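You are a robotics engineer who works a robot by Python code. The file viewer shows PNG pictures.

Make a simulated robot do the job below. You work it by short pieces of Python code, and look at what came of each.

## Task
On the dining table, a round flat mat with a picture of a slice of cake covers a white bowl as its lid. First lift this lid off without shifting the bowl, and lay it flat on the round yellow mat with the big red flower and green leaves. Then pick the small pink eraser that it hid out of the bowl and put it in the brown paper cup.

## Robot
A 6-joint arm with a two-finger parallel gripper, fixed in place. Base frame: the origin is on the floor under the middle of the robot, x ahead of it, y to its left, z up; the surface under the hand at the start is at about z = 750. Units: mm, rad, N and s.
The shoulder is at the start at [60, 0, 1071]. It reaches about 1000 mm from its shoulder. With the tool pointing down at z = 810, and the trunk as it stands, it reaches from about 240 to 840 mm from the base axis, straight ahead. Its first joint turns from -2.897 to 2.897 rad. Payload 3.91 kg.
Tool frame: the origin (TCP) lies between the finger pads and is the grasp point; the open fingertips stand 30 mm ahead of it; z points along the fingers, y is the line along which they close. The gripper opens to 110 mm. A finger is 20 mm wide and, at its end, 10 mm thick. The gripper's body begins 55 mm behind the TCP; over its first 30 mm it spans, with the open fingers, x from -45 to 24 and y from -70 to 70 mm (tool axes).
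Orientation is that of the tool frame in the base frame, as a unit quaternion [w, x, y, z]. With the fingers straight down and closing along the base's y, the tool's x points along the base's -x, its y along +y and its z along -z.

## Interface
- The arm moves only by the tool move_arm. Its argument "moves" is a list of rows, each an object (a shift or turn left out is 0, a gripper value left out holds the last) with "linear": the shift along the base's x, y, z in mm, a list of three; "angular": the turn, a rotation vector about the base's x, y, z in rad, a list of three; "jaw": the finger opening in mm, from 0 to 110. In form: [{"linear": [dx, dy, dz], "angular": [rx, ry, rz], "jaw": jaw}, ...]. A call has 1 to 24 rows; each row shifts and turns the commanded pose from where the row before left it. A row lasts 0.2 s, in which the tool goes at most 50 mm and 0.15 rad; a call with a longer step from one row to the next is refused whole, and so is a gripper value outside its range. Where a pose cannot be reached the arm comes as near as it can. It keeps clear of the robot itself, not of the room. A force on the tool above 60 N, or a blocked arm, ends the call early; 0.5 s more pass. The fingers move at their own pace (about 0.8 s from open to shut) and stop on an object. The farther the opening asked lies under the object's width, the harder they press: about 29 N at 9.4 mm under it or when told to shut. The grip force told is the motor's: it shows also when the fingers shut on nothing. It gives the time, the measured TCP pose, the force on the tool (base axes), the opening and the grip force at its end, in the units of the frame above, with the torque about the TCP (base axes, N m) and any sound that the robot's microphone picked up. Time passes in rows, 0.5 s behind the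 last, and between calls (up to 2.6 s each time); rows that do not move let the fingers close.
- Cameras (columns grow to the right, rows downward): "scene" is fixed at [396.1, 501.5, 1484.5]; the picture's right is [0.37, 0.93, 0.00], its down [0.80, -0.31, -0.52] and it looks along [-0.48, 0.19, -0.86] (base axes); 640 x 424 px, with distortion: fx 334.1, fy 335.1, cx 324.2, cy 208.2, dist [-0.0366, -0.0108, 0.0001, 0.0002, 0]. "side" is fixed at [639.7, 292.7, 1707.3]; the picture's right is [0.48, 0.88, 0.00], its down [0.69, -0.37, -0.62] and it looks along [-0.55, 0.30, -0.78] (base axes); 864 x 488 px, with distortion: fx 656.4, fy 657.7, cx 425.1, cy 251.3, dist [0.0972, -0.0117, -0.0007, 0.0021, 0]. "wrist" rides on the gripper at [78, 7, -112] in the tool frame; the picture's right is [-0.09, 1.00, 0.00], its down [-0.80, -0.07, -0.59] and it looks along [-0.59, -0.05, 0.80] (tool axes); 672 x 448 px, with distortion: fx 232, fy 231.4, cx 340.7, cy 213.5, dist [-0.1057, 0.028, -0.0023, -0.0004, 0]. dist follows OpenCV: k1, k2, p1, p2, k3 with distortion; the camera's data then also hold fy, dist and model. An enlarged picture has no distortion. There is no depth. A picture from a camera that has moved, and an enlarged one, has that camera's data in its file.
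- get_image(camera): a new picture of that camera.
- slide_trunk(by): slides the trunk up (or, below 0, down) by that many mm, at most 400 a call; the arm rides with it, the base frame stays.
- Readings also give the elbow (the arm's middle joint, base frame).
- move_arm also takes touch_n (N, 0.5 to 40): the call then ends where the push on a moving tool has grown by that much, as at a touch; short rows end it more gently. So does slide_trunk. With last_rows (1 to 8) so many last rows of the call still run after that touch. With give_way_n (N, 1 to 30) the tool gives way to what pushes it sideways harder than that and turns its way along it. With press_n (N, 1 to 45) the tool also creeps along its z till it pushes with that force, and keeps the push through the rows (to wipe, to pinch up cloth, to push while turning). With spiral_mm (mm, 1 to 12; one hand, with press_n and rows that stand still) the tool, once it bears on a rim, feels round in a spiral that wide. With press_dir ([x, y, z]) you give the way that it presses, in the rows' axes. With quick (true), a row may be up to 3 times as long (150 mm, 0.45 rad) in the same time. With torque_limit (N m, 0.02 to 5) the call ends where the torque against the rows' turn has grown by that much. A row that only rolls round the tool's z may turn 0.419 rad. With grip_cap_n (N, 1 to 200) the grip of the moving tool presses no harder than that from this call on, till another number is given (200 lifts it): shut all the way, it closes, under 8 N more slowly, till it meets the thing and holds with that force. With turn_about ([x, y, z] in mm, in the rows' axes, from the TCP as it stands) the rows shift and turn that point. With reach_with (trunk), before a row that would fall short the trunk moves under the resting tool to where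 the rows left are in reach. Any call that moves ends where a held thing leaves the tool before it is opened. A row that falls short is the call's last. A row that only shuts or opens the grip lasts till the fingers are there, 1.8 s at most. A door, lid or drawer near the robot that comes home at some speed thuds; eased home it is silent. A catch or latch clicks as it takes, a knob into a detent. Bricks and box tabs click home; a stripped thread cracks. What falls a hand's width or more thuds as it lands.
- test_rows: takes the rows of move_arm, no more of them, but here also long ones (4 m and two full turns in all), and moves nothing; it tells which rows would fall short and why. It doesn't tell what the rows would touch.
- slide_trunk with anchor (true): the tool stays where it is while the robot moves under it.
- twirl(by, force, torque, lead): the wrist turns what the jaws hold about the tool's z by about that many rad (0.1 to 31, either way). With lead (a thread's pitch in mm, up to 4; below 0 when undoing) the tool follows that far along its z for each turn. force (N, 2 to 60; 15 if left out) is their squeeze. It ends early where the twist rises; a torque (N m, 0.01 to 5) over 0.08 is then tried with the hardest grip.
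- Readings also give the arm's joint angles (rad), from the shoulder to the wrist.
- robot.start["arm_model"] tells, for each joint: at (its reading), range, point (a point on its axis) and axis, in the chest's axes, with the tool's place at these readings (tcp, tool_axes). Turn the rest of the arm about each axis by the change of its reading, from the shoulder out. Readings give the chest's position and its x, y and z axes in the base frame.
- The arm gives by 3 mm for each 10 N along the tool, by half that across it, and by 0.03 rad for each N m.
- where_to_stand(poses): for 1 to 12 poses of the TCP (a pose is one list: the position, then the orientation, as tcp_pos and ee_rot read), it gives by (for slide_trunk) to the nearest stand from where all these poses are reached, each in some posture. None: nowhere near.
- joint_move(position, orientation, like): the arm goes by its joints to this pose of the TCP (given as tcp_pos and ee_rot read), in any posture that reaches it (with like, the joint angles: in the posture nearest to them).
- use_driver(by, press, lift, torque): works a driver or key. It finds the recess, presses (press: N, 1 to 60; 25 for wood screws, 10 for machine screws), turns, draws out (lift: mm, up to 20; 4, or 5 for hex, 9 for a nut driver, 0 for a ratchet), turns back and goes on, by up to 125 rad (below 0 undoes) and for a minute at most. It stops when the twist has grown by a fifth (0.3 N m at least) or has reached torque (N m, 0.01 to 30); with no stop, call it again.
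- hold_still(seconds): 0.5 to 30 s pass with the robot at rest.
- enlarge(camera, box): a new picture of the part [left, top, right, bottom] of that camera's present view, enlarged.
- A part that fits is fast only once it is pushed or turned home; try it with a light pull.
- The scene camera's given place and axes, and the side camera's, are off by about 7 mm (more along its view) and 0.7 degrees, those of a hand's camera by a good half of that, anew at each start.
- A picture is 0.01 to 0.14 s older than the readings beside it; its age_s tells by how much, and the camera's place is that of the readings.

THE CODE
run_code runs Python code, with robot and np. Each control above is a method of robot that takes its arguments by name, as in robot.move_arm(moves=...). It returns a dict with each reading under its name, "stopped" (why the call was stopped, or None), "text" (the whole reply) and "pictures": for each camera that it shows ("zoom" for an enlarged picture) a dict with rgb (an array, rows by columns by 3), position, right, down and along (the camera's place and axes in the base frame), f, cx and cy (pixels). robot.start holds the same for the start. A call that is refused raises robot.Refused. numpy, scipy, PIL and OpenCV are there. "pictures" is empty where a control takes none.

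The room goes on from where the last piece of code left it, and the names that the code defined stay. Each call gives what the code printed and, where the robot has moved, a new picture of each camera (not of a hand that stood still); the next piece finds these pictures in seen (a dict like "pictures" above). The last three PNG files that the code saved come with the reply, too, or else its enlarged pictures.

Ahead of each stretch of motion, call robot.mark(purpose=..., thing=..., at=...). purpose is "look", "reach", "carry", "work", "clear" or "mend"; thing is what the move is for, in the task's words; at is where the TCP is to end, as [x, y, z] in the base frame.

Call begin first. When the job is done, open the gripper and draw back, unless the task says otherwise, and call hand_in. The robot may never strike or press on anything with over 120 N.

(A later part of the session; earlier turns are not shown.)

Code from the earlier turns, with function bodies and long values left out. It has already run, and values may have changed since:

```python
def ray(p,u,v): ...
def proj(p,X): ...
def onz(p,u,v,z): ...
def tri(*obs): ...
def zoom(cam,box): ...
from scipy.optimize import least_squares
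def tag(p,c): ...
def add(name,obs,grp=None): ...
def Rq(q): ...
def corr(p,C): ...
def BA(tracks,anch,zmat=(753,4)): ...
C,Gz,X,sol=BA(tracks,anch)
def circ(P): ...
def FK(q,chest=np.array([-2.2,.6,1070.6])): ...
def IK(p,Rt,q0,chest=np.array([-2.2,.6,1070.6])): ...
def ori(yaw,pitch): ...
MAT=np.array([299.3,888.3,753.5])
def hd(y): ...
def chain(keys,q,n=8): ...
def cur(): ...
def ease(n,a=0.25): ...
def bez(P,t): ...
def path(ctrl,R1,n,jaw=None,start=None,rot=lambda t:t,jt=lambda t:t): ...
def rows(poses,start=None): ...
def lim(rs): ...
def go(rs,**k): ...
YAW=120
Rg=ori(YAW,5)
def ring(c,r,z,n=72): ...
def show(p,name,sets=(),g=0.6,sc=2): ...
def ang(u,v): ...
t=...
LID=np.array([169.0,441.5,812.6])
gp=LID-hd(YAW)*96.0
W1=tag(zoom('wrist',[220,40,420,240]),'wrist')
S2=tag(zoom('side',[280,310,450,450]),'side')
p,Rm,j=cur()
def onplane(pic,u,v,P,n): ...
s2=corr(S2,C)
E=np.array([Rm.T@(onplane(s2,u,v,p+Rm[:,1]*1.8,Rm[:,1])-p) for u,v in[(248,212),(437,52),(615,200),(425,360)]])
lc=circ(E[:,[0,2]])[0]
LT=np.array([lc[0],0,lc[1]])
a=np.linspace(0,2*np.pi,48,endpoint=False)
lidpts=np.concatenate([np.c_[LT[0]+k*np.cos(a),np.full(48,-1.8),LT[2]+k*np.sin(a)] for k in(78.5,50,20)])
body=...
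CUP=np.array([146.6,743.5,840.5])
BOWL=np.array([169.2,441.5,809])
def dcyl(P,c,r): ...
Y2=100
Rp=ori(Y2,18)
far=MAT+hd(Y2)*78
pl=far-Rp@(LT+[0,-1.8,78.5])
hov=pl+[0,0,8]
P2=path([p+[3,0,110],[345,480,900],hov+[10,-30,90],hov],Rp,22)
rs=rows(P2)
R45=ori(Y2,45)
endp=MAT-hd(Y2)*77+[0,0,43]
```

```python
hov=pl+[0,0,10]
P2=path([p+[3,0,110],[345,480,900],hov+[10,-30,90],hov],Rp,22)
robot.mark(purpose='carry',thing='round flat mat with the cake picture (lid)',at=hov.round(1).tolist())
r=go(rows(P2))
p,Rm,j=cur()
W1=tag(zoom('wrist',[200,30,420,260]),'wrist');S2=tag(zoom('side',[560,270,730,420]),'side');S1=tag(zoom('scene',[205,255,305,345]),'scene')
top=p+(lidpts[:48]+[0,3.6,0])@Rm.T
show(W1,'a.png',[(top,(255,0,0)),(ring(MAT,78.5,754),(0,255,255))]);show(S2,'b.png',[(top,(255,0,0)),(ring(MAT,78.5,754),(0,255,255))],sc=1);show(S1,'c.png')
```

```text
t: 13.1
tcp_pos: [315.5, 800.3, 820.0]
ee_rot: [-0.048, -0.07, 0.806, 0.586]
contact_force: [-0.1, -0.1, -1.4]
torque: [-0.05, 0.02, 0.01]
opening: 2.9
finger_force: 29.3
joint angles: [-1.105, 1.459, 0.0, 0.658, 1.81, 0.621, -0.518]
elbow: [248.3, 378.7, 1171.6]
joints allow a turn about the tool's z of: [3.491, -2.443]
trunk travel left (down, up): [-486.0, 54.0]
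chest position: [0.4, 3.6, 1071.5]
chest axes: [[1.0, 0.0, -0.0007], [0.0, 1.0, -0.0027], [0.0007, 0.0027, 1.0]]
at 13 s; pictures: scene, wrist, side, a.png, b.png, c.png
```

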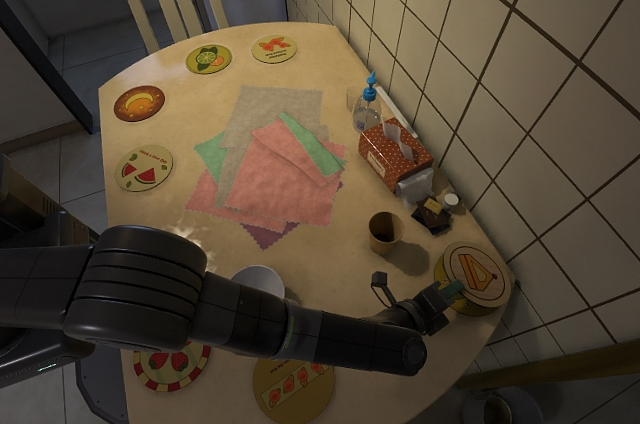

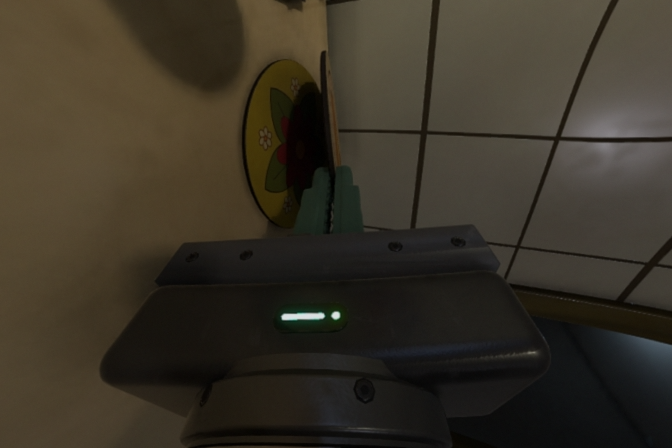

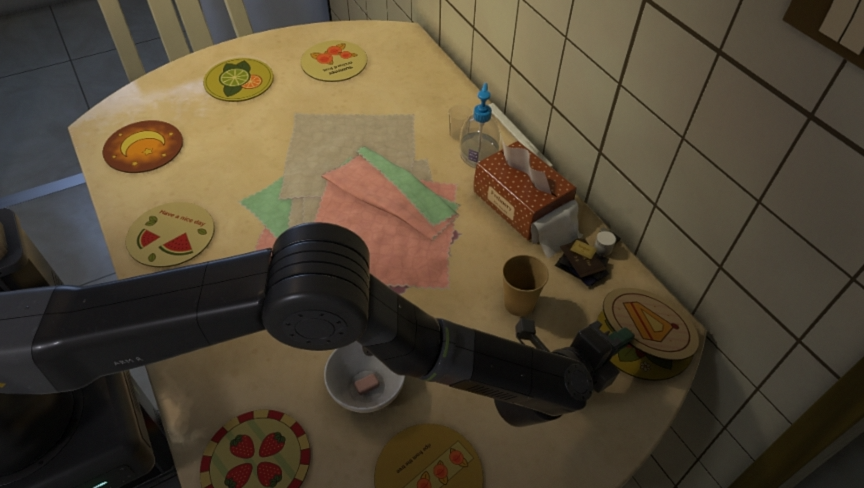

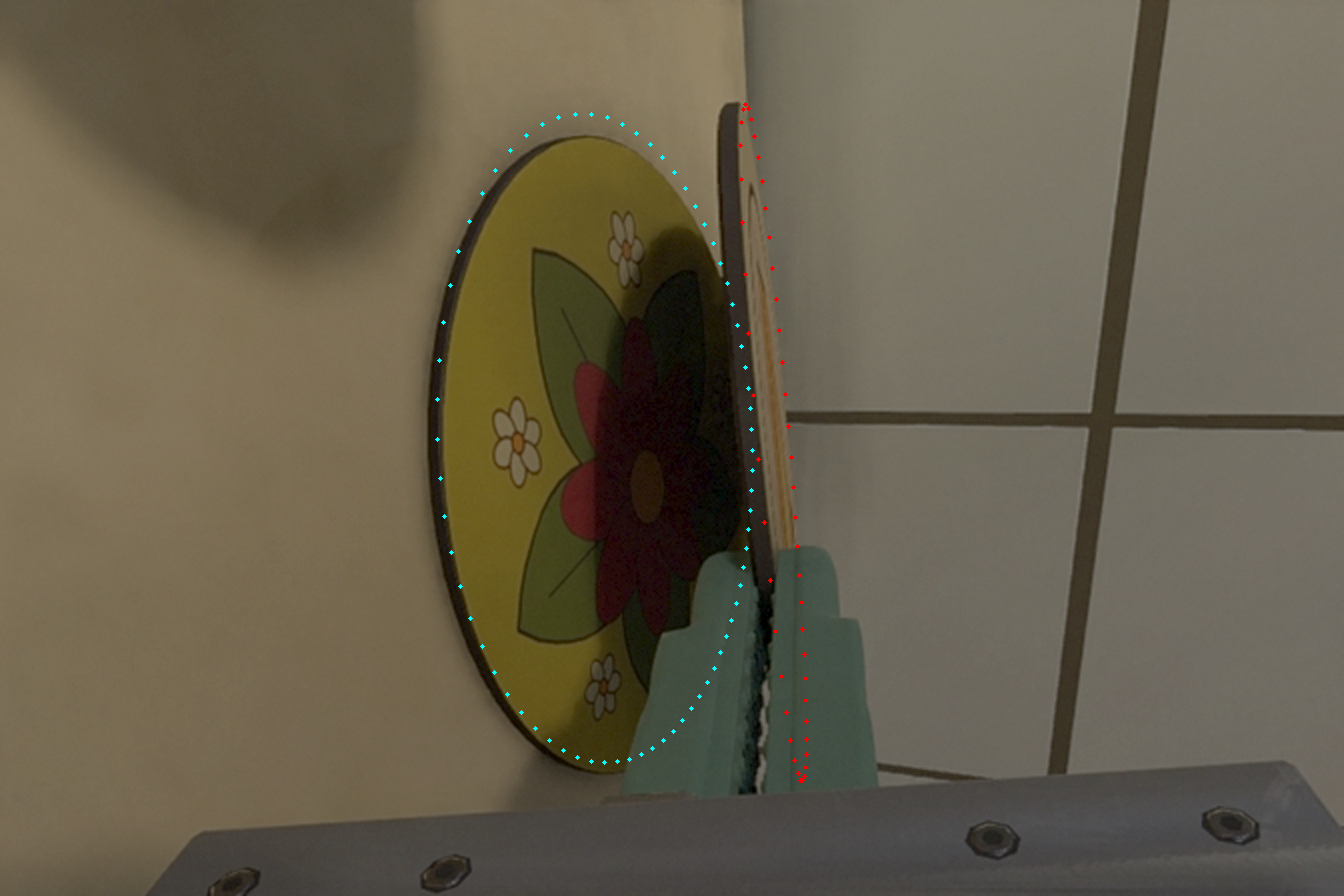

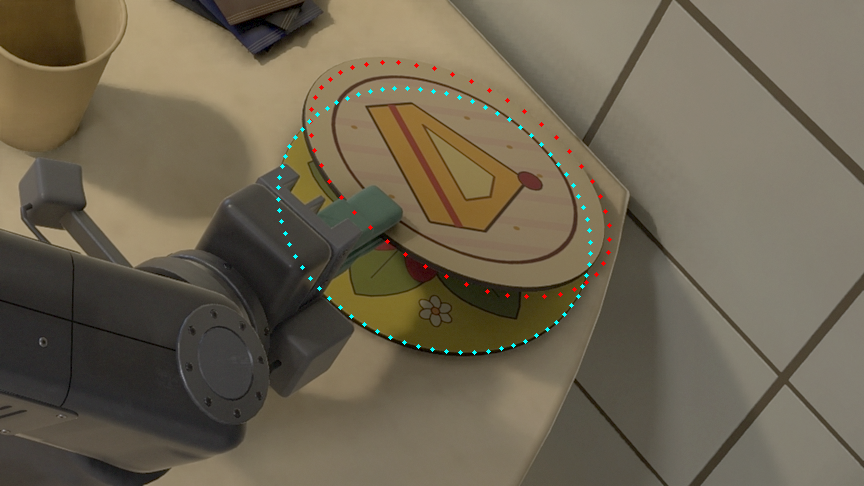

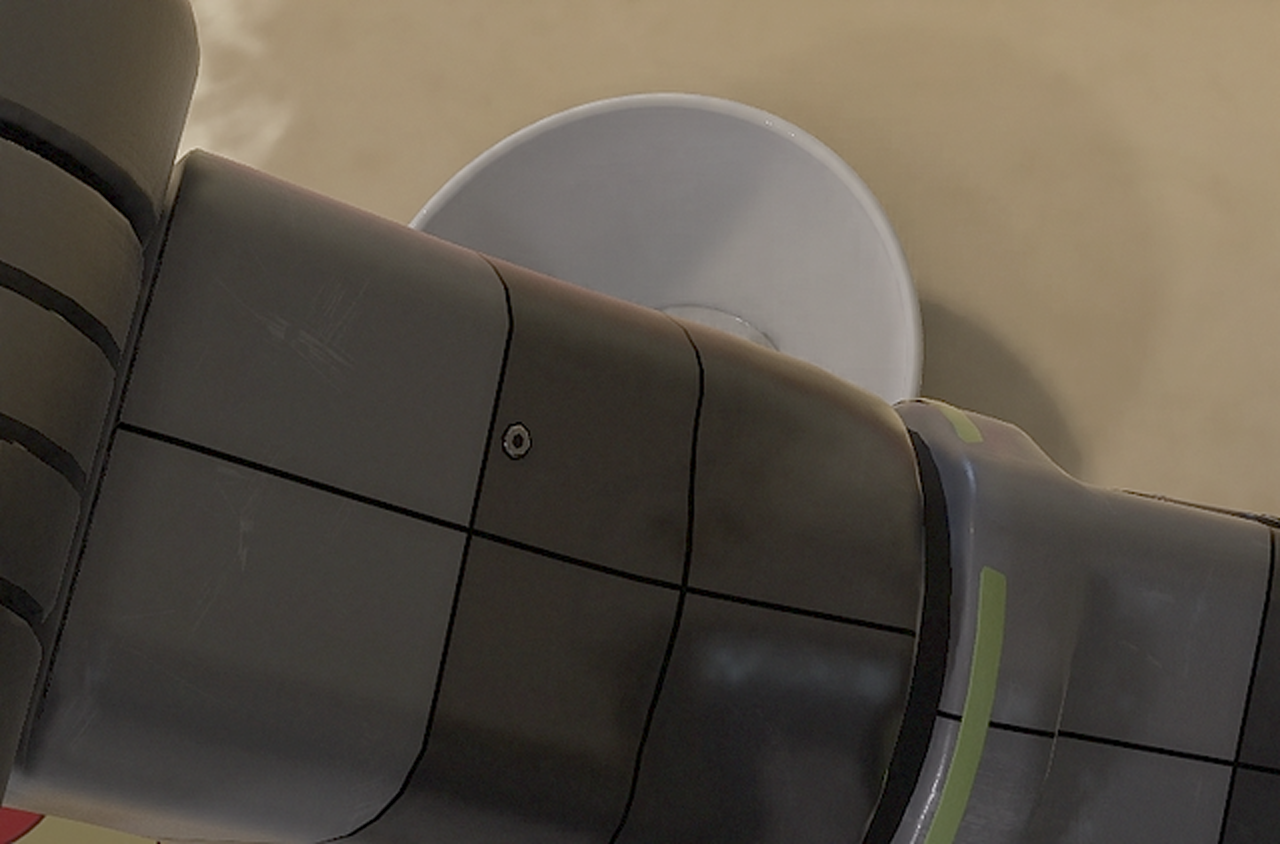

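```python
w=corr(W1,C)
Pm=np.array([[299.1,888.3,753.5],[279.6,835.4,753.5],[242.4,890.6,753.5],[343.3,853.7,753.5]]);uv=np.array([[647,486],[517,442],[626,250],[603,686]])/2-.5
so=least_squares(lambda d:(proj(w,Pm+d)-uv).ravel(),np.zeros(3));print(so.x,so.fun.round(1))
s2=corr(S2,C)
E=np.array([onplane(s2,u,v,p+Rm[:,1]*1.0,Rm[:,1]) for u,v in[(304,118),(378,57),(605,225),(522,289)]])
print(circ(((E-p)@Rm)[:,[0,2]]))
print(Rm.round(3),p+Rm@(LT+[0,-1.8,78.5]))
B1=tag(zoom('side',[315,335,415,420]),'side');show(B1,'a.png',[(ring(BOWL,61.5,809),(255,0,0))],g=0.8)
```

```text
[ 4.03302082  1.37978894 -0.38604943] [-0.3  0.2  0.4  0.9 -0.3 -0.8  0.1 -0.5]
(array([ 4.1, 99.3]), np.float64(78.7), array([ 0.5, -0.5,  0.5, -0.5]))
[[-0.986 -0.057 -0.159]
 [-0.169  0.304  0.938]
 [-0.005  0.951 -0.309]] [287.82803938 964.3520997  764.10097337]
at 13 s; pictures: a.png
```

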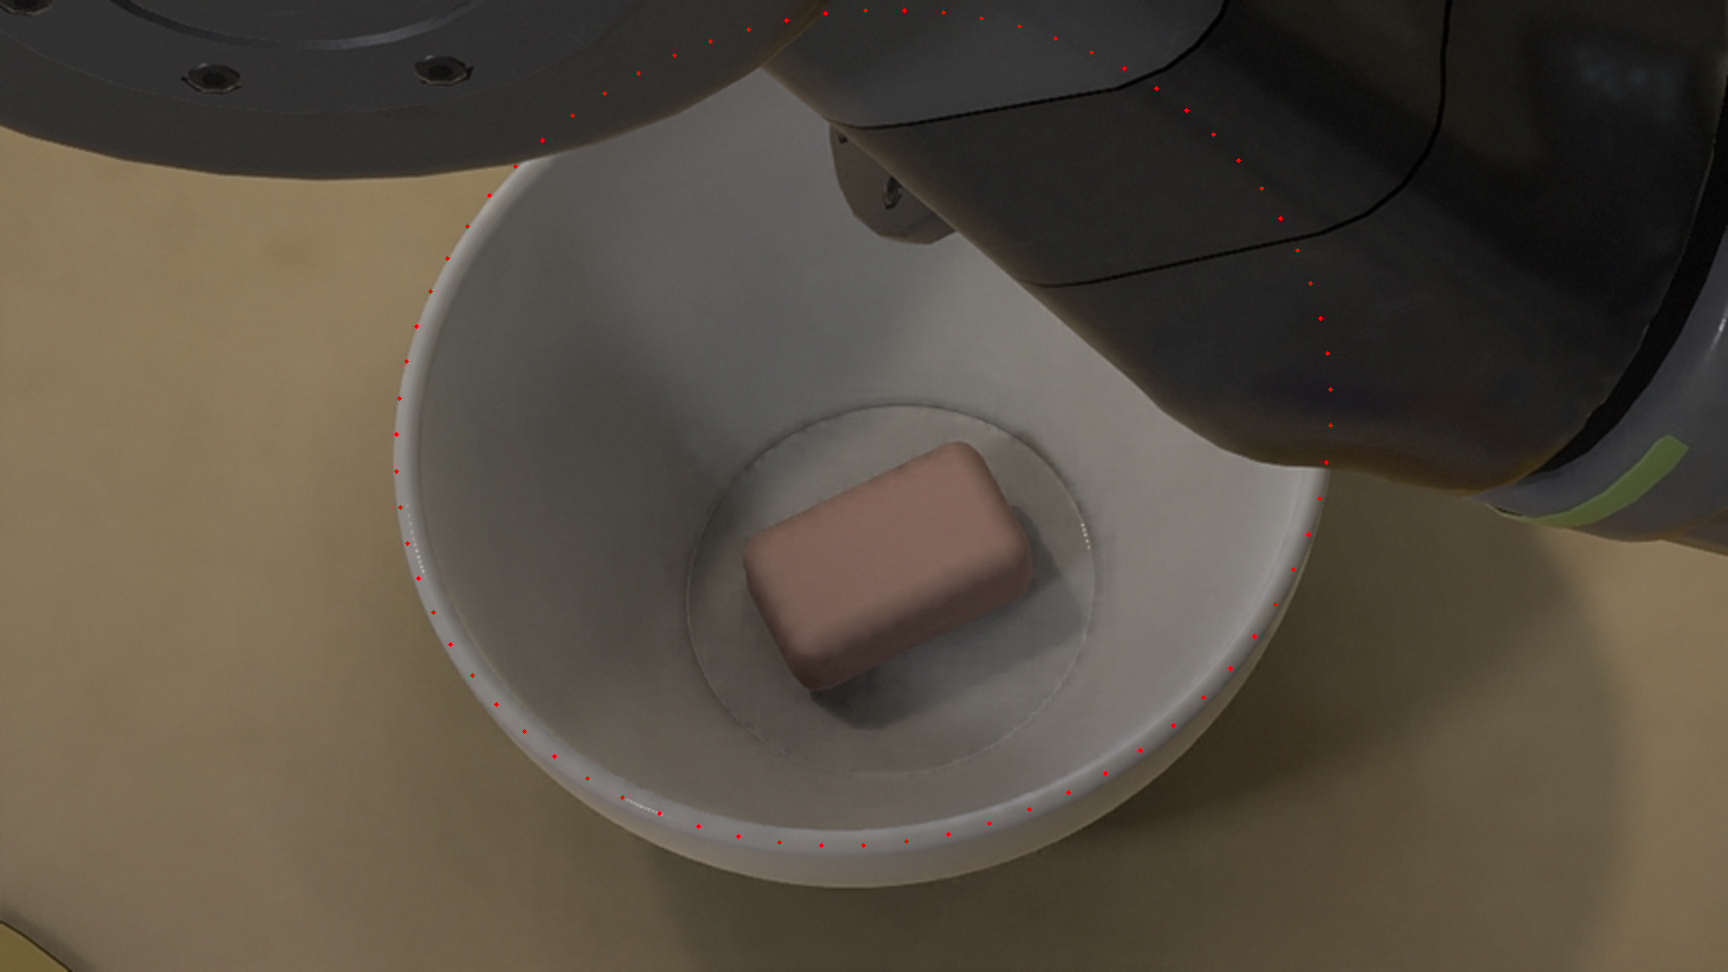

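```python
MATr=MAT+[4,1.0,-0.3]
p,Rm,j=cur()
Y2=99.6;Rp=ori(Y2,18)
far=MATr+hd(Y2)*79;far[2]=755.2
pl=far-Rp@(LT+[0,-1.8,78.5]);print(pl,pl-p)
A=path([pl],Rp,4)
A.append((pl,Rp,22))
c0=pl+Rp@[0,-11,18.5];farz=MATr[2]
h0=c0[2]-farz;PIT=48
h1=2+10*np.cos(np.radians(PIT))+11.5*np.sin(np.radians(PIT))
for u in ease(9):
    h=h0+(h1-h0)*u;wj=22+(40-22)*u;Rb=ori(Y2,18+(PIT-18)*u)
    c=c0-hd(Y2)*(np.sqrt(157**2-h*h)-np.sqrt(157**2-h0*h0));c[2]=farz+h
    A.append((c-Rb@[0,-wj/2,18.5],Rb,wj))
for q,Rb,wj in A:
    wj=wj or 3
    print(q.round(1),round(wj),(q+body@Rb.T)[:,2].min().round(1),(q+Rb@[0,-wj/2-10,30])[2].round(1),(q+Rb@[0,-wj/2-15,7])[2].round(1))
rs=rows(A);rs[4]={'jaw':22};print(lim(rs))
t=robot.test_rows(moves=rs)['text'];print(t)
if 'every row' in t:
    robot.mark(purpose='carry',thing='round flat mat with the cake picture (lid)',at=A[-1][0].round(1).tolist())
    r=go(rs)
    W1=tag(zoom('wrist',[220,30,440,260]),'wrist');S2=tag(zoom('side',[560,270,730,420]),'side')
    show(W1,'a.png');show(S2,'b.png',[(ring(MAT,78.5,754),(0,255,255))],sc=1)
```

```text
[317.67074925 803.13576304 811.14438424] [ 2.17074925  2.83576304 -8.85561576]
[315.9 800.8 818.5] 3 781.2 798.3 800.7
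[316.6 801.7 815.6] 3 778.3 795.4 797.7
[317.3 802.7 812.6] 3 775.4 792.4 794.8
[317.7 803.1 811.1] 3 773.9 790.9 793.3
[317.7 803.1 811.1] 22 773.9 781.9 784.3
[317.6 803.3 810.9] 23 774.9 781.0 783.7
[317.5 803.9 810. ] 24 777.6 778.2 782.1
[317.4 805.  808.4] 27 781.8 774.1 779.8
[317.1 806.5 806.7] 30 785.9 770.0 777.5
[316.8 808.3 804.8] 32 789.9 766.1 775.3
[316.5 810.3 802.5] 35 793.7 762.2 773.1
[316.1 812.7 800. ] 38 797.3 758.5 770.9
[315.8 814.4 798.2] 39 799.6 756.0 769.4
[315.7 814.9 797.6] 40 800.3 755.2 768.9
Traceback (most recent call last):
  File "code18", line 18, in <module>
    rs=rows(A);rs[4]={'jaw':22};print(lim(rs))
                                      ~~~^^^^
  File "code9", line 25, in lim
    def lim(rs): return len(rs),max(np.linalg.norm(r['linear']) for r in rs).round(1),max(np.linalg.norm(r['angular']) for r in rs).round(3)
                                ~~~^^^^^^^^^^^^^^^^^^^^^^^^^^^^^^^^^^^^^^^^^
  File "code9", line 25, in <genexpr>
    def lim(rs): return len(rs),max(np.linalg.norm(r['linear']) for r in rs).round(1),max(np.linalg.norm(r['angular']) for r in rs).round(3)
                                                   ~^^^^^^^^^^
KeyError: 'linear'
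at 13 s; pictures: none, as the robot has not moved
```

```python
def lim(rs): return len(rs),max(np.linalg.norm(r.get('linear',[0])) for r in rs).round(1),max(np.linalg.norm(r.get('angular',[0])) for r in rs).round(3)
print(lim(rs))
t=robot.test_rows(moves=rs)['text'];print(t)
if 'every row' in t:
    robot.mark(purpose='carry',thing='round flat mat with the cake picture (lid)',at=A[-1][0].round(1).tolist())
    r=go(rs)
    W1=tag(zoom('wrist',[200,30,420,260]),'wrist');S2=tag(zoom('side',[560,270,730,420]),'side')
    show(W1,'a.png');show(S2,'b.png',[(ring(MAT,78.5,754),(0,255,255))],sc=1)
```

```text
(14, np.float64(3.4), np.float64(0.077))
every row is in reach
t: 16.7
tcp_pos: [313.1, 815.1, 796.5]
ee_rot: [-0.029, -0.08, 0.93, 0.358]
contact_force: [-0.2, -0.5, -0.2]
torque: [0.0, 0.03, 0.01]
opening: 39.2
finger_force: 0.0
joint angles: [-1.257, 1.478, 0.0, 0.459, 0.579, 0.607, 0.703]
elbow: [191.8, 403.2, 1162.4]
joints allow a turn about the tool's z of: [2.269, -3.665]
trunk travel left (down, up): [-486.0, 54.0]
chest position: [0.2, 3.8, 1071.5]
chest axes: [[1.0, 0.0, -0.0004], [0.0, 1.0, -0.0028], [0.0004, 0.0028, 1.0]]
at 17 s; pictures: scene, wrist, side, a.png, b.png
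```

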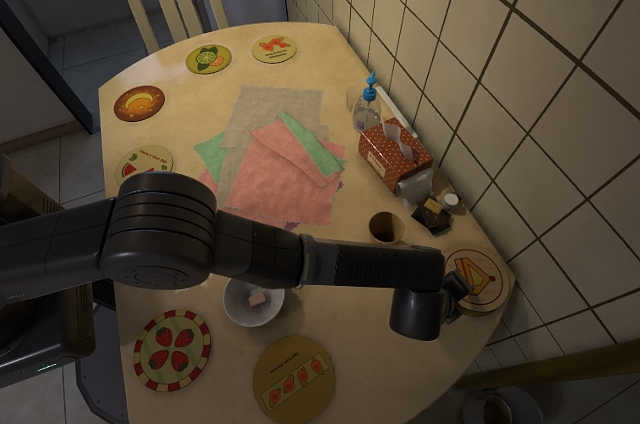

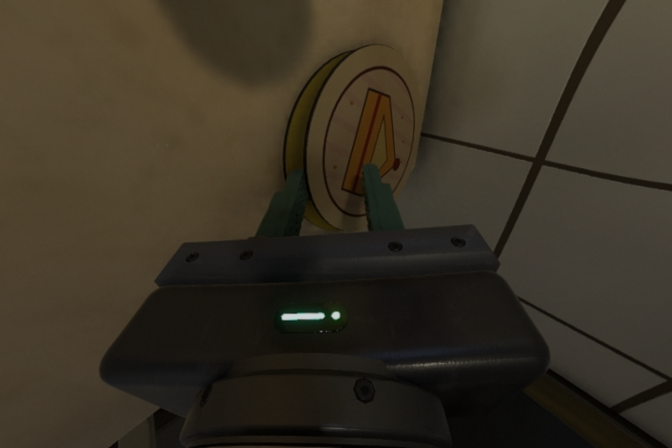

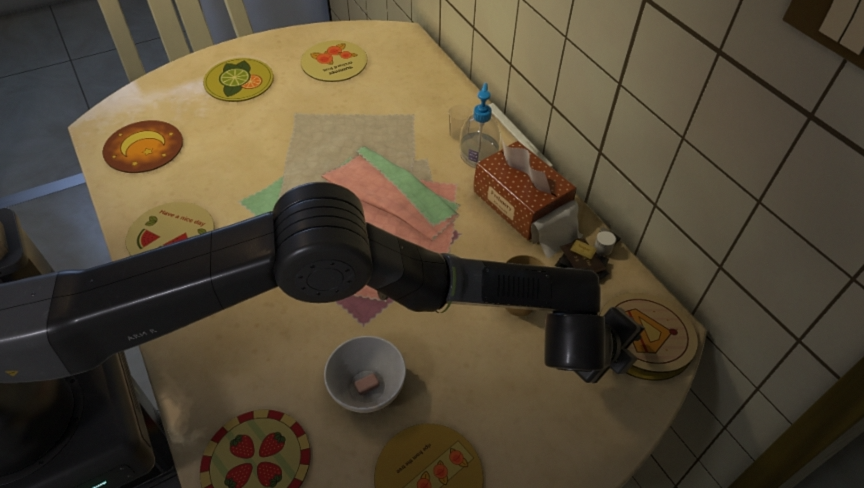

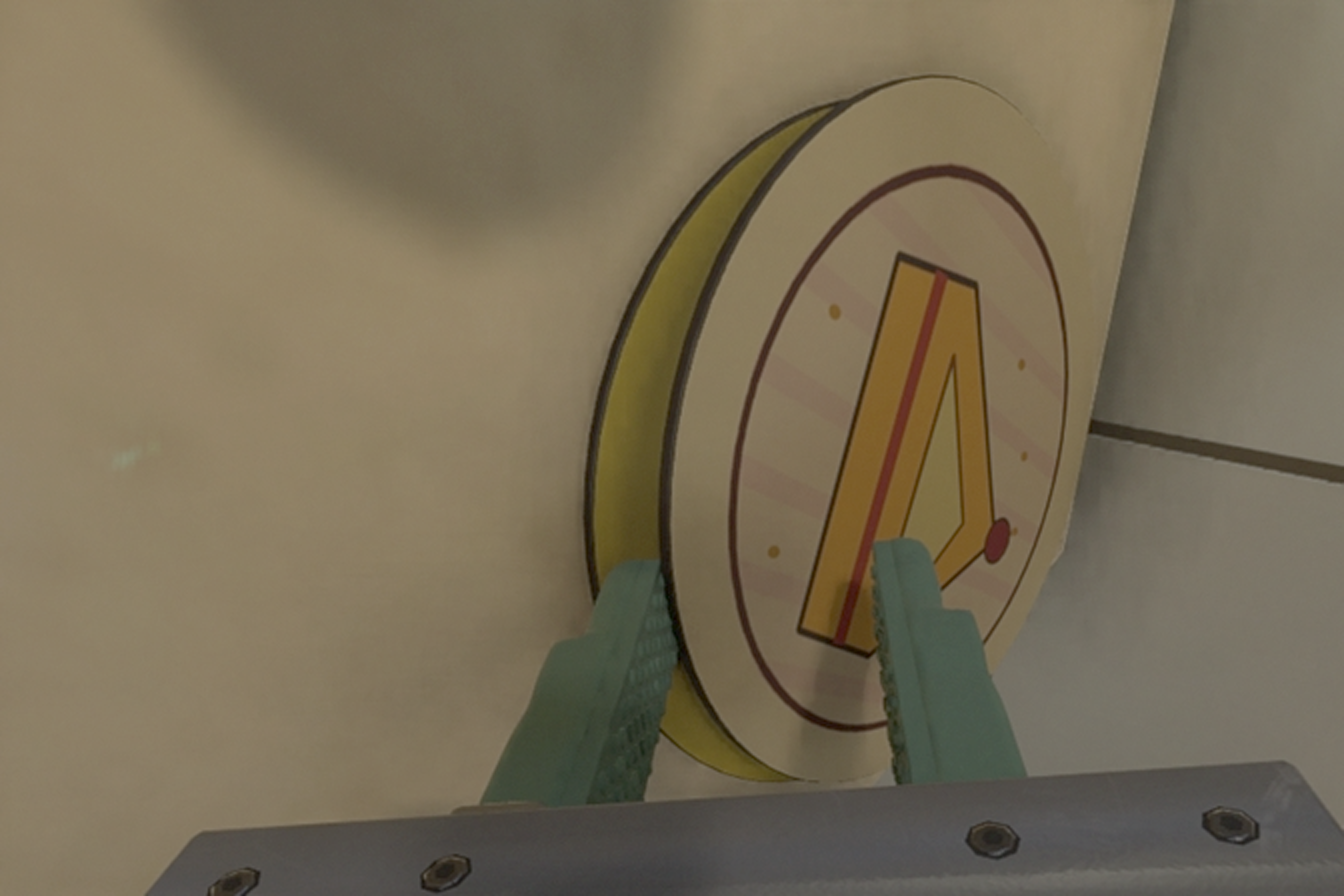

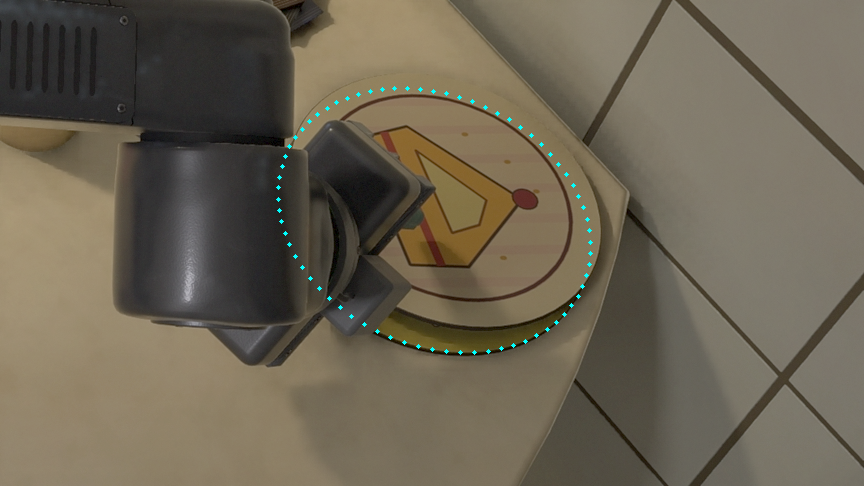

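```python
p,Rm,j=cur()
e=p-hd(Y2)*17+[1.5,0,0.5]
robot.mark(purpose='clear',thing='round flat mat with the cake picture (lid)',at=e.round(1).tolist())
r=go(rows(path([e],Rm,5)))
W1=tag(zoom('wrist',[220,20,440,250]),'wrist');show(W1,'a.png')
B1=tag(zoom('side',[315,335,415,420]),'side');show(B1,'b.png',[(ring(BOWL,61.5,809),(255,0,0))],g=0.8)
B2=tag(zoom('scene',[215,262,295,332]),'scene');show(B2,'c.png',[(ring(BOWL,61.5,809),(255,0,0))],g=0.8)
```

```text
t: 18.0
tcp_pos: [317.9, 798.4, 798.2]
ee_rot: [-0.029, -0.08, 0.93, 0.358]
contact_force: [0.1, -1.0, -0.4]
torque: [0.04, 0.01, 0.02]
opening: 39.2
finger_force: 0.1
joint angles: [-1.243, 1.443, 0.0, 0.534, 0.625, 0.579, 0.642]
elbow: [194.5, 398.1, 1176.3]
joints allow a turn about the tool's z of: [2.269, -3.665]
trunk travel left (down, up): [-486.0, 54.0]
chest position: [0.2, 3.7, 1071.5]
chest axes: [[1.0, 0.0, -0.0005], [0.0, 1.0, -0.0028], [0.0005, 0.0028, 1.0]]
at 18 s; pictures: scene, wrist, side, a.png, b.png, c.png
```

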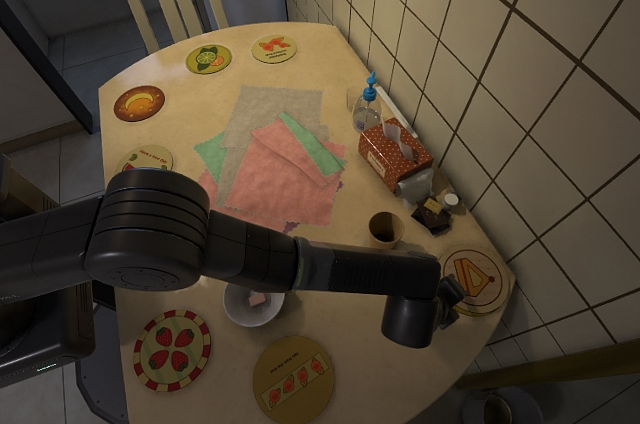

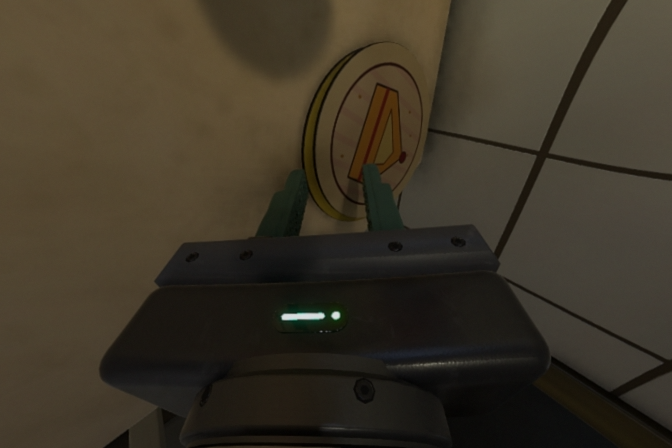

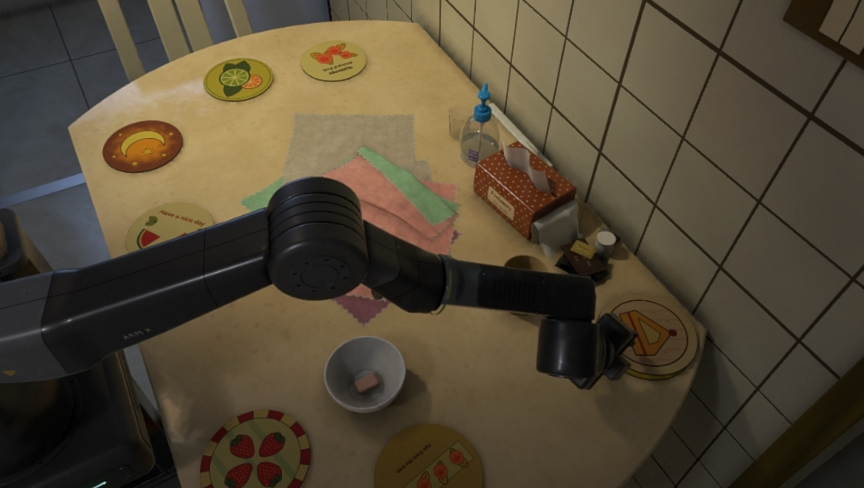

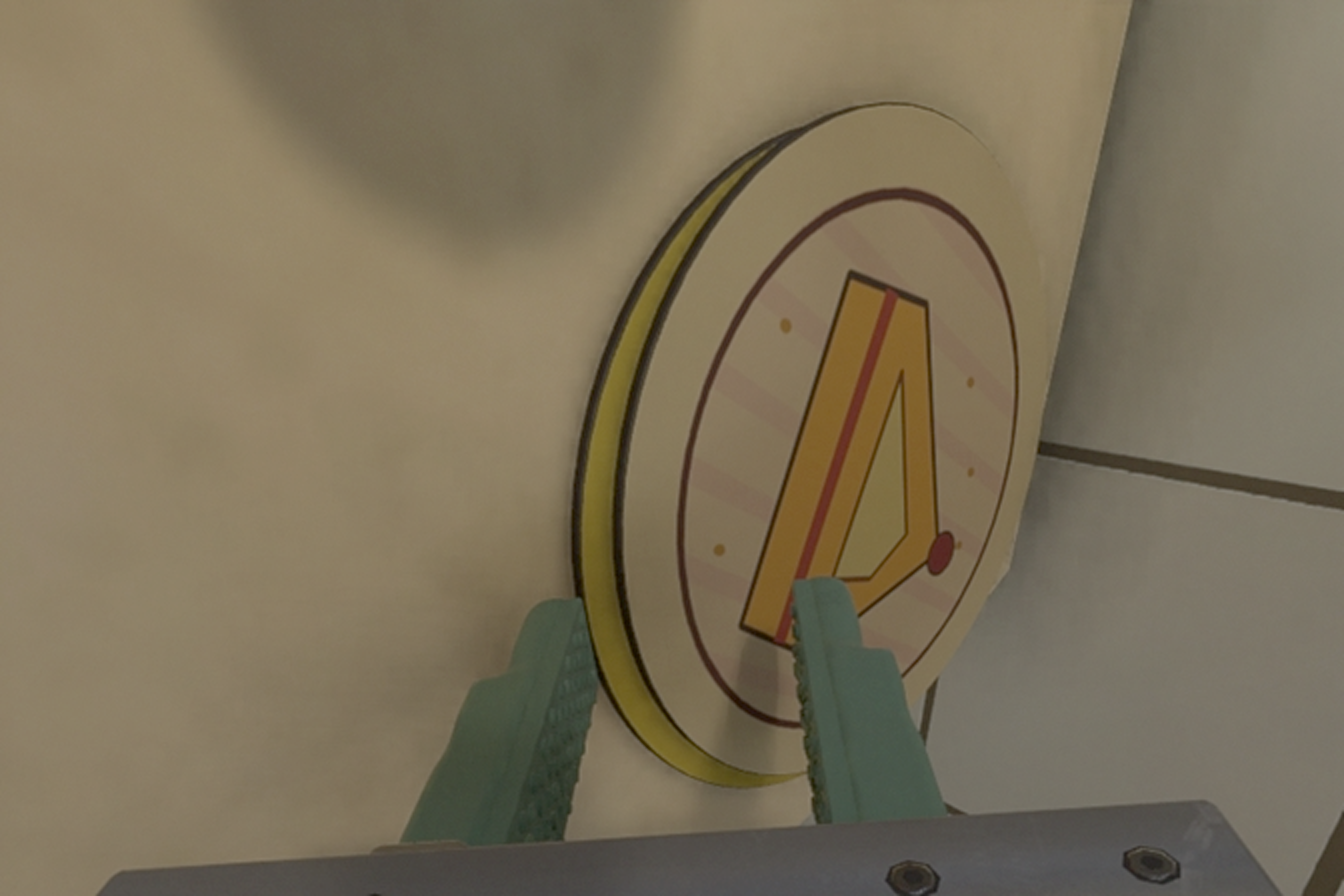

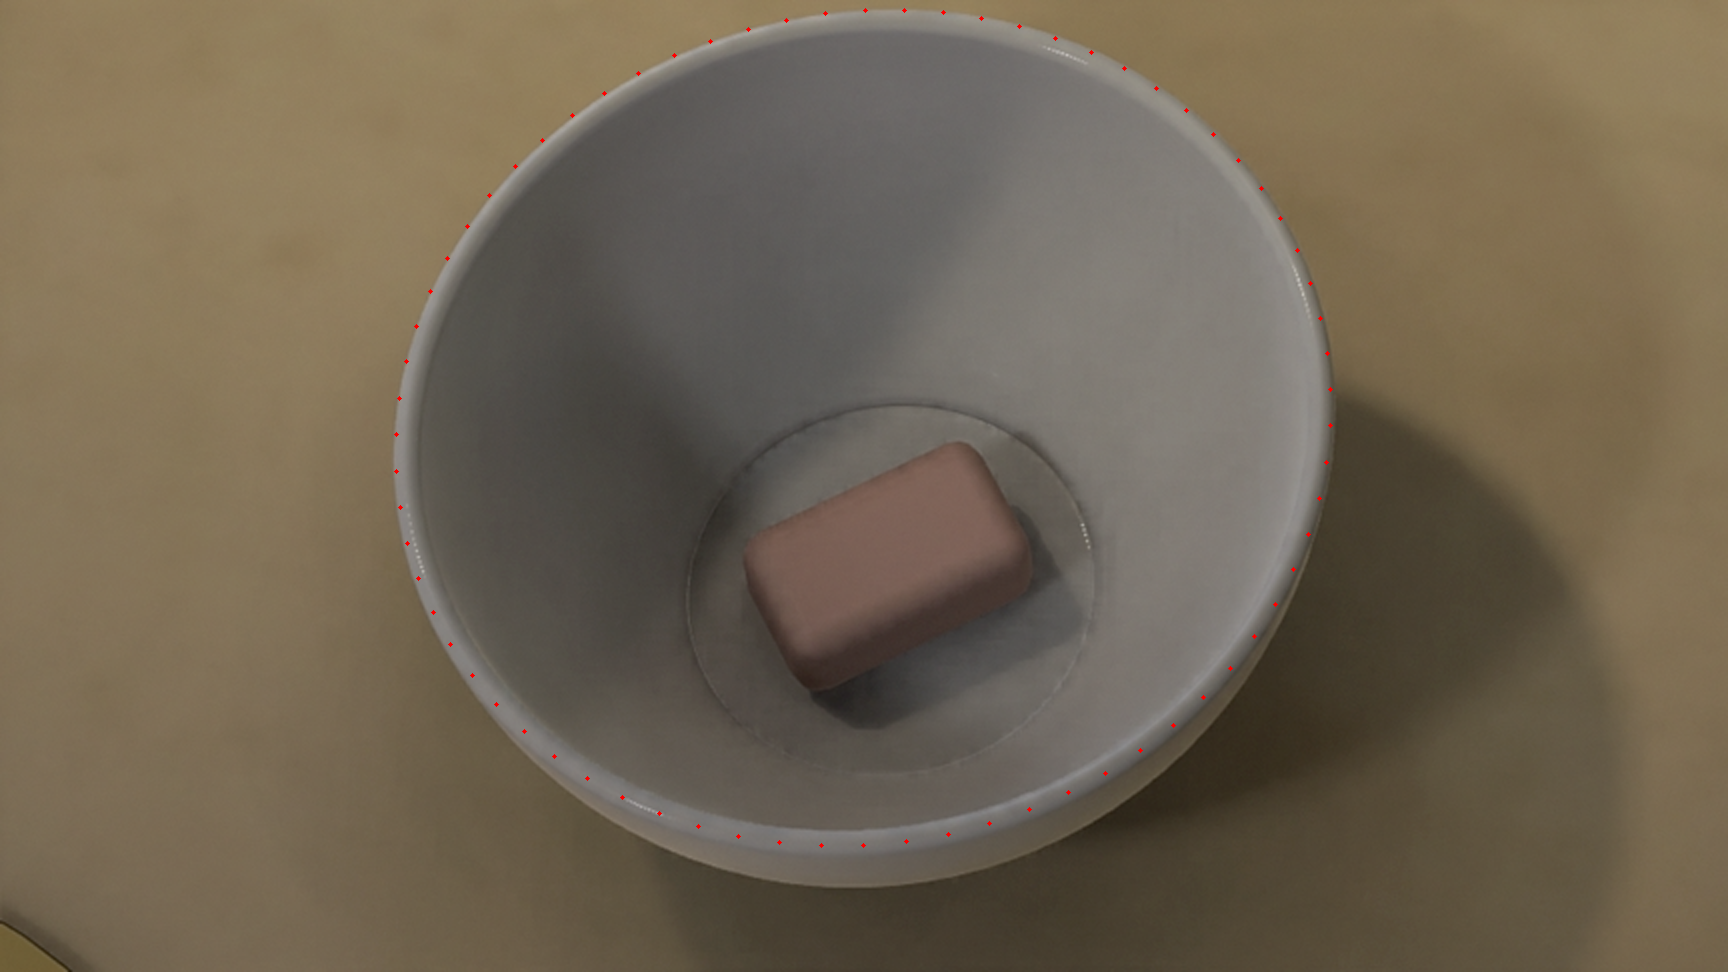

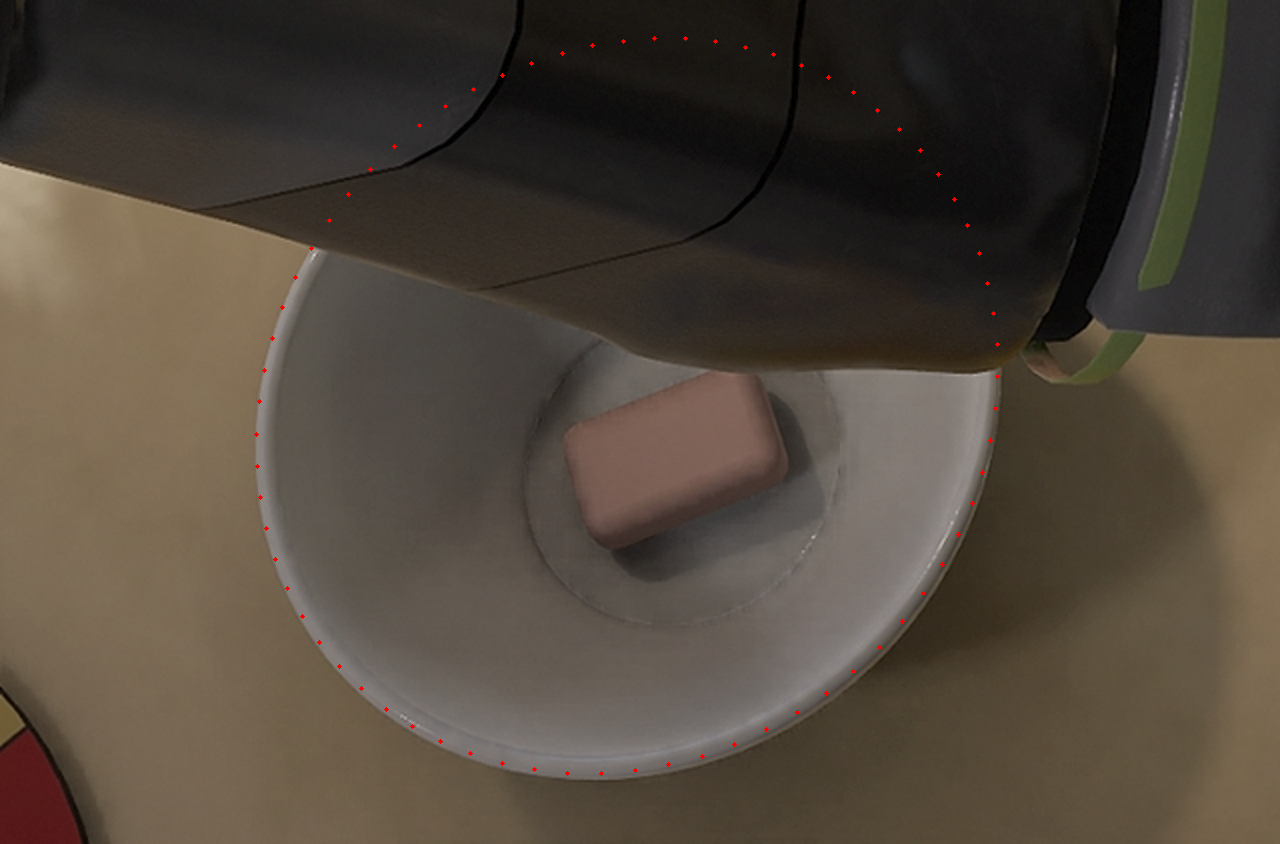

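```python
b1,b2=corr(B1,C),corr(B2,C)
h=lambda u,v:(u/2-.5,v/2-.5)
print('rim',circ([onz(b1,*h(u,v),808) for u,v in[(418,455),(885,30),(1311,400),(845,830)]])[:2])
for z in(754,756,758,760,762):
    print(z,circ([onz(b1,*h(u,v),z) for u,v in[(688,600),(903,404),(1097,575),(885,774)]])[:2],circ([onz(b2,*h(u,v),z) for u,v in[(526,485),(670,625),(840,445),(595,343)]])[:2])
for z in(758,762,766,770):
    print(z,[onz(b1,*h(u,v),z).round(1)[:2].tolist() for u,v in[(765,530),(940,447),(835,685),(1015,598),(748,590),(795,675),(980,458),(1025,535)]])
    print('  ',[onz(b2,*h(u,v),z).round(1)[:2].tolist() for u,v in[(578,424),(708,372),(622,547),(780,482),(566,455),(588,530),(762,382),(786,450)]])
w=corr(W1,C);print('lid',circ([onz(w,*h(u,v),757) for u,v in[(624,505),(890,104),(700,735),(700,240)]]),'mat',circ([onz(w,*h(u,v),753.3) for u,v in[(581,520),(745,787),(640,738),(660,262)]]))
```

```text
rim (array([169.2, 441.6]), np.float64(58.9))
754 (array([166.7, 442.8]), np.float64(28.1)) (array([167. , 441.4]), np.float64(28.2))
756 (array([167.7, 442.5]), np.float64(28.0)) (array([167.7, 441.6]), np.float64(28.1))
758 (array([168.6, 442.1]), np.float64(28.0)) (array([168.3, 441.8]), np.float64(28.0))
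760 (array([169.6, 441.8]), np.float64(27.9)) (array([168.9, 441.9]), np.float64(27.9))
762 (array([170.6, 441.5]), np.float64(27.8)) (array([169.6, 442.1]), np.float64(27.9))
758 [[152.7, 430.2], [152.5, 456.9], [178.4, 428.9], [178.2, 456.2], [159.9, 424.4], [174.5, 424.8], [156.6, 461.1], [170.2, 461.5]]
   [[154.6, 426.3], [154.3, 450.5], [178.5, 427.6], [178.0, 456.8], [159.1, 422.8], [173.4, 422.9], [159.7, 459.0], [173.0, 459.5]]
762 [[154.7, 429.6], [154.5, 456.2], [180.3, 428.4], [180.1, 455.5], [161.9, 423.8], [176.4, 424.2], [158.7, 460.4], [172.2, 460.8]]
   [[155.9, 426.7], [155.6, 450.8], [179.7, 428.1], [179.2, 457.1], [160.4, 423.3], [174.6, 423.3], [161.0, 459.3], [174.2, 459.7]]
766 [[156.7, 429.0], [156.6, 455.6], [182.3, 427.8], [182.1, 454.8], [163.9, 423.3], [178.4, 423.6], [160.7, 459.7], [174.2, 460.1]]
   [[157.2, 427.2], [156.9, 451.2], [180.9, 428.5], [180.4, 457.4], [161.8, 423.7], [175.9, 423.8], [162.3, 459.6], [175.5, 460.0]]
770 [[158.8, 428.5], [158.6, 454.9], [184.2, 427.2], [184.0, 454.1], [165.9, 422.7], [180.3, 423.1], [162.7, 459.0], [176.1, 459.4]]
   [[158.6, 427.6], [158.3, 451.5], [182.1, 429.0], [181.7, 457.6], [163.1, 424.2], [177.1, 424.3], [163.6, 459.8], [176.7, 460.2]]
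lid (array([296.7, 891.5]), np.float64(75.8), array([-0.2, -0.1,  0.1,  0.2])) mat (array([302.5, 885.4]), np.float64(77.5), array([-0.1, -0. ,  0.1,  0. ]))
at 18 s; pictures: none, as the robot has not moved
```

```python
ER=np.array([169.0,441.8,759.])
p,Rm,j=cur()
Re=ori(180.5,90)
ab=ER+[0.7,0,72]
P3=path([p+[5,-40,110],[230,560,950],ab+[0,0,140],ab],Re,20,jaw=33,rot=lambda t:min(1,t/0.92))
rs=rows(P3);print(lim(rs))
fing=np.array([[x,y,z] for x in(-10,10) for y in(-32,32) for z in(30,0,-30)])
ok=True
for q,Rb,_ in P3:
    L=q+fing@Rb.T;B=q+body@Rb.T
    c=[round(x) for x in(dcyl(L,CUP,38),dcyl(B,CUP,38),dcyl(B,BOWL,62),L[:,2].min(),np.linalg.norm((L-BOWL)[:,:2],axis=1).max())]
    print(q.round(0),c)
    if min(c[:3])<25 or (c[3]<825 and 48<c[4]<150): ok=False
t=robot.test_rows(moves=rs)['text'];print(t,ok)
if ok and 'every row' in t:
    robot.mark(purpose='reach',thing='small pink eraser',at=ab.round(1).tolist())
    r=go(rs)
    p,Rm,j=cur()
    box=[ER+[sx*10.5,sy*18.5,z] for sx in(-1,1) for sy in(-1,1) for z in(0,11.5)]
    W1=tag(zoom('wrist',[250,70,420,220]),'wrist');show(W1,'a.png',[(ring(BOWL,61.5,809),(255,0,0)),(ring(BOWL,28,759),(0,255,255)),(box,(255,255,0))],g=0.8)
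```

```text
(20, np.float64(32.9), np.float64(0.113))
[318. 797. 801.] [130, 54, 195, 758, 428]
[318. 793. 810.] [131, 61, 195, 766, 424]
[317. 785. 824.] [128, 74, 195, 781, 415]
[314. 770. 842.] [119, 94, 194, 798, 399]
[307. 749. 861.] [103, 118, 183, 818, 375]
[298. 723. 879.] [89, 137, 173, 836, 344]
[287. 696. 894.] [83, 145, 167, 851, 312]
[275. 667. 906.] [86, 157, 167, 864, 279]
[263. 638. 916.] [98, 171, 171, 875, 244]
[250. 609. 924.] [112, 183, 174, 884, 209]
[236. 580. 929.] [130, 189, 172, 891, 173]
[222. 550. 931.] [152, 197, 170, 894, 138]
[208. 520. 930.] [177, 208, 167, 894, 108]
[194. 491. 923.] [203, 220, 161, 889, 79]
[182. 466. 906.] [227, 229, 148, 874, 55]
[174. 450. 882.] [244, 233, 127, 852, 42]
[171. 444. 860.] [252, 230, 106, 830, 36]
[170. 442. 844.] [254, 227, 90, 814, 34]
[170. 442. 834.] [254, 225, 80, 804, 34]
[170. 442. 831.] [254, 224, 77, 801, 34]
every row is in reach True
t: 23.0
tcp_pos: [171.6, 440.8, 830.5]
ee_rot: [0.002, 0.708, -0.706, 0.001]
contact_force: [-0.3, 0.0, 0.9]
torque: [0.02, 0.0, -0.01]
opening: 33.2
finger_force: 0.0
joint angles: [-1.466, 0.918, 0.0, 1.693, 0.002, 0.534, -0.108]
elbow: [91.7, 307.9, 1373.7]
joints allow a turn about the tool's z of: [3.142, -2.793]
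trunk travel left (down, up): [-486.0, 54.0]
chest position: [-1.0, 2.9, 1072.0]
chest axes: [[1.0, 0.0, 0.0002], [0.0, 1.0, -0.002], [-0.0002, 0.002, 1.0]]
at 23 s; pictures: scene, wrist, side, a.png
```

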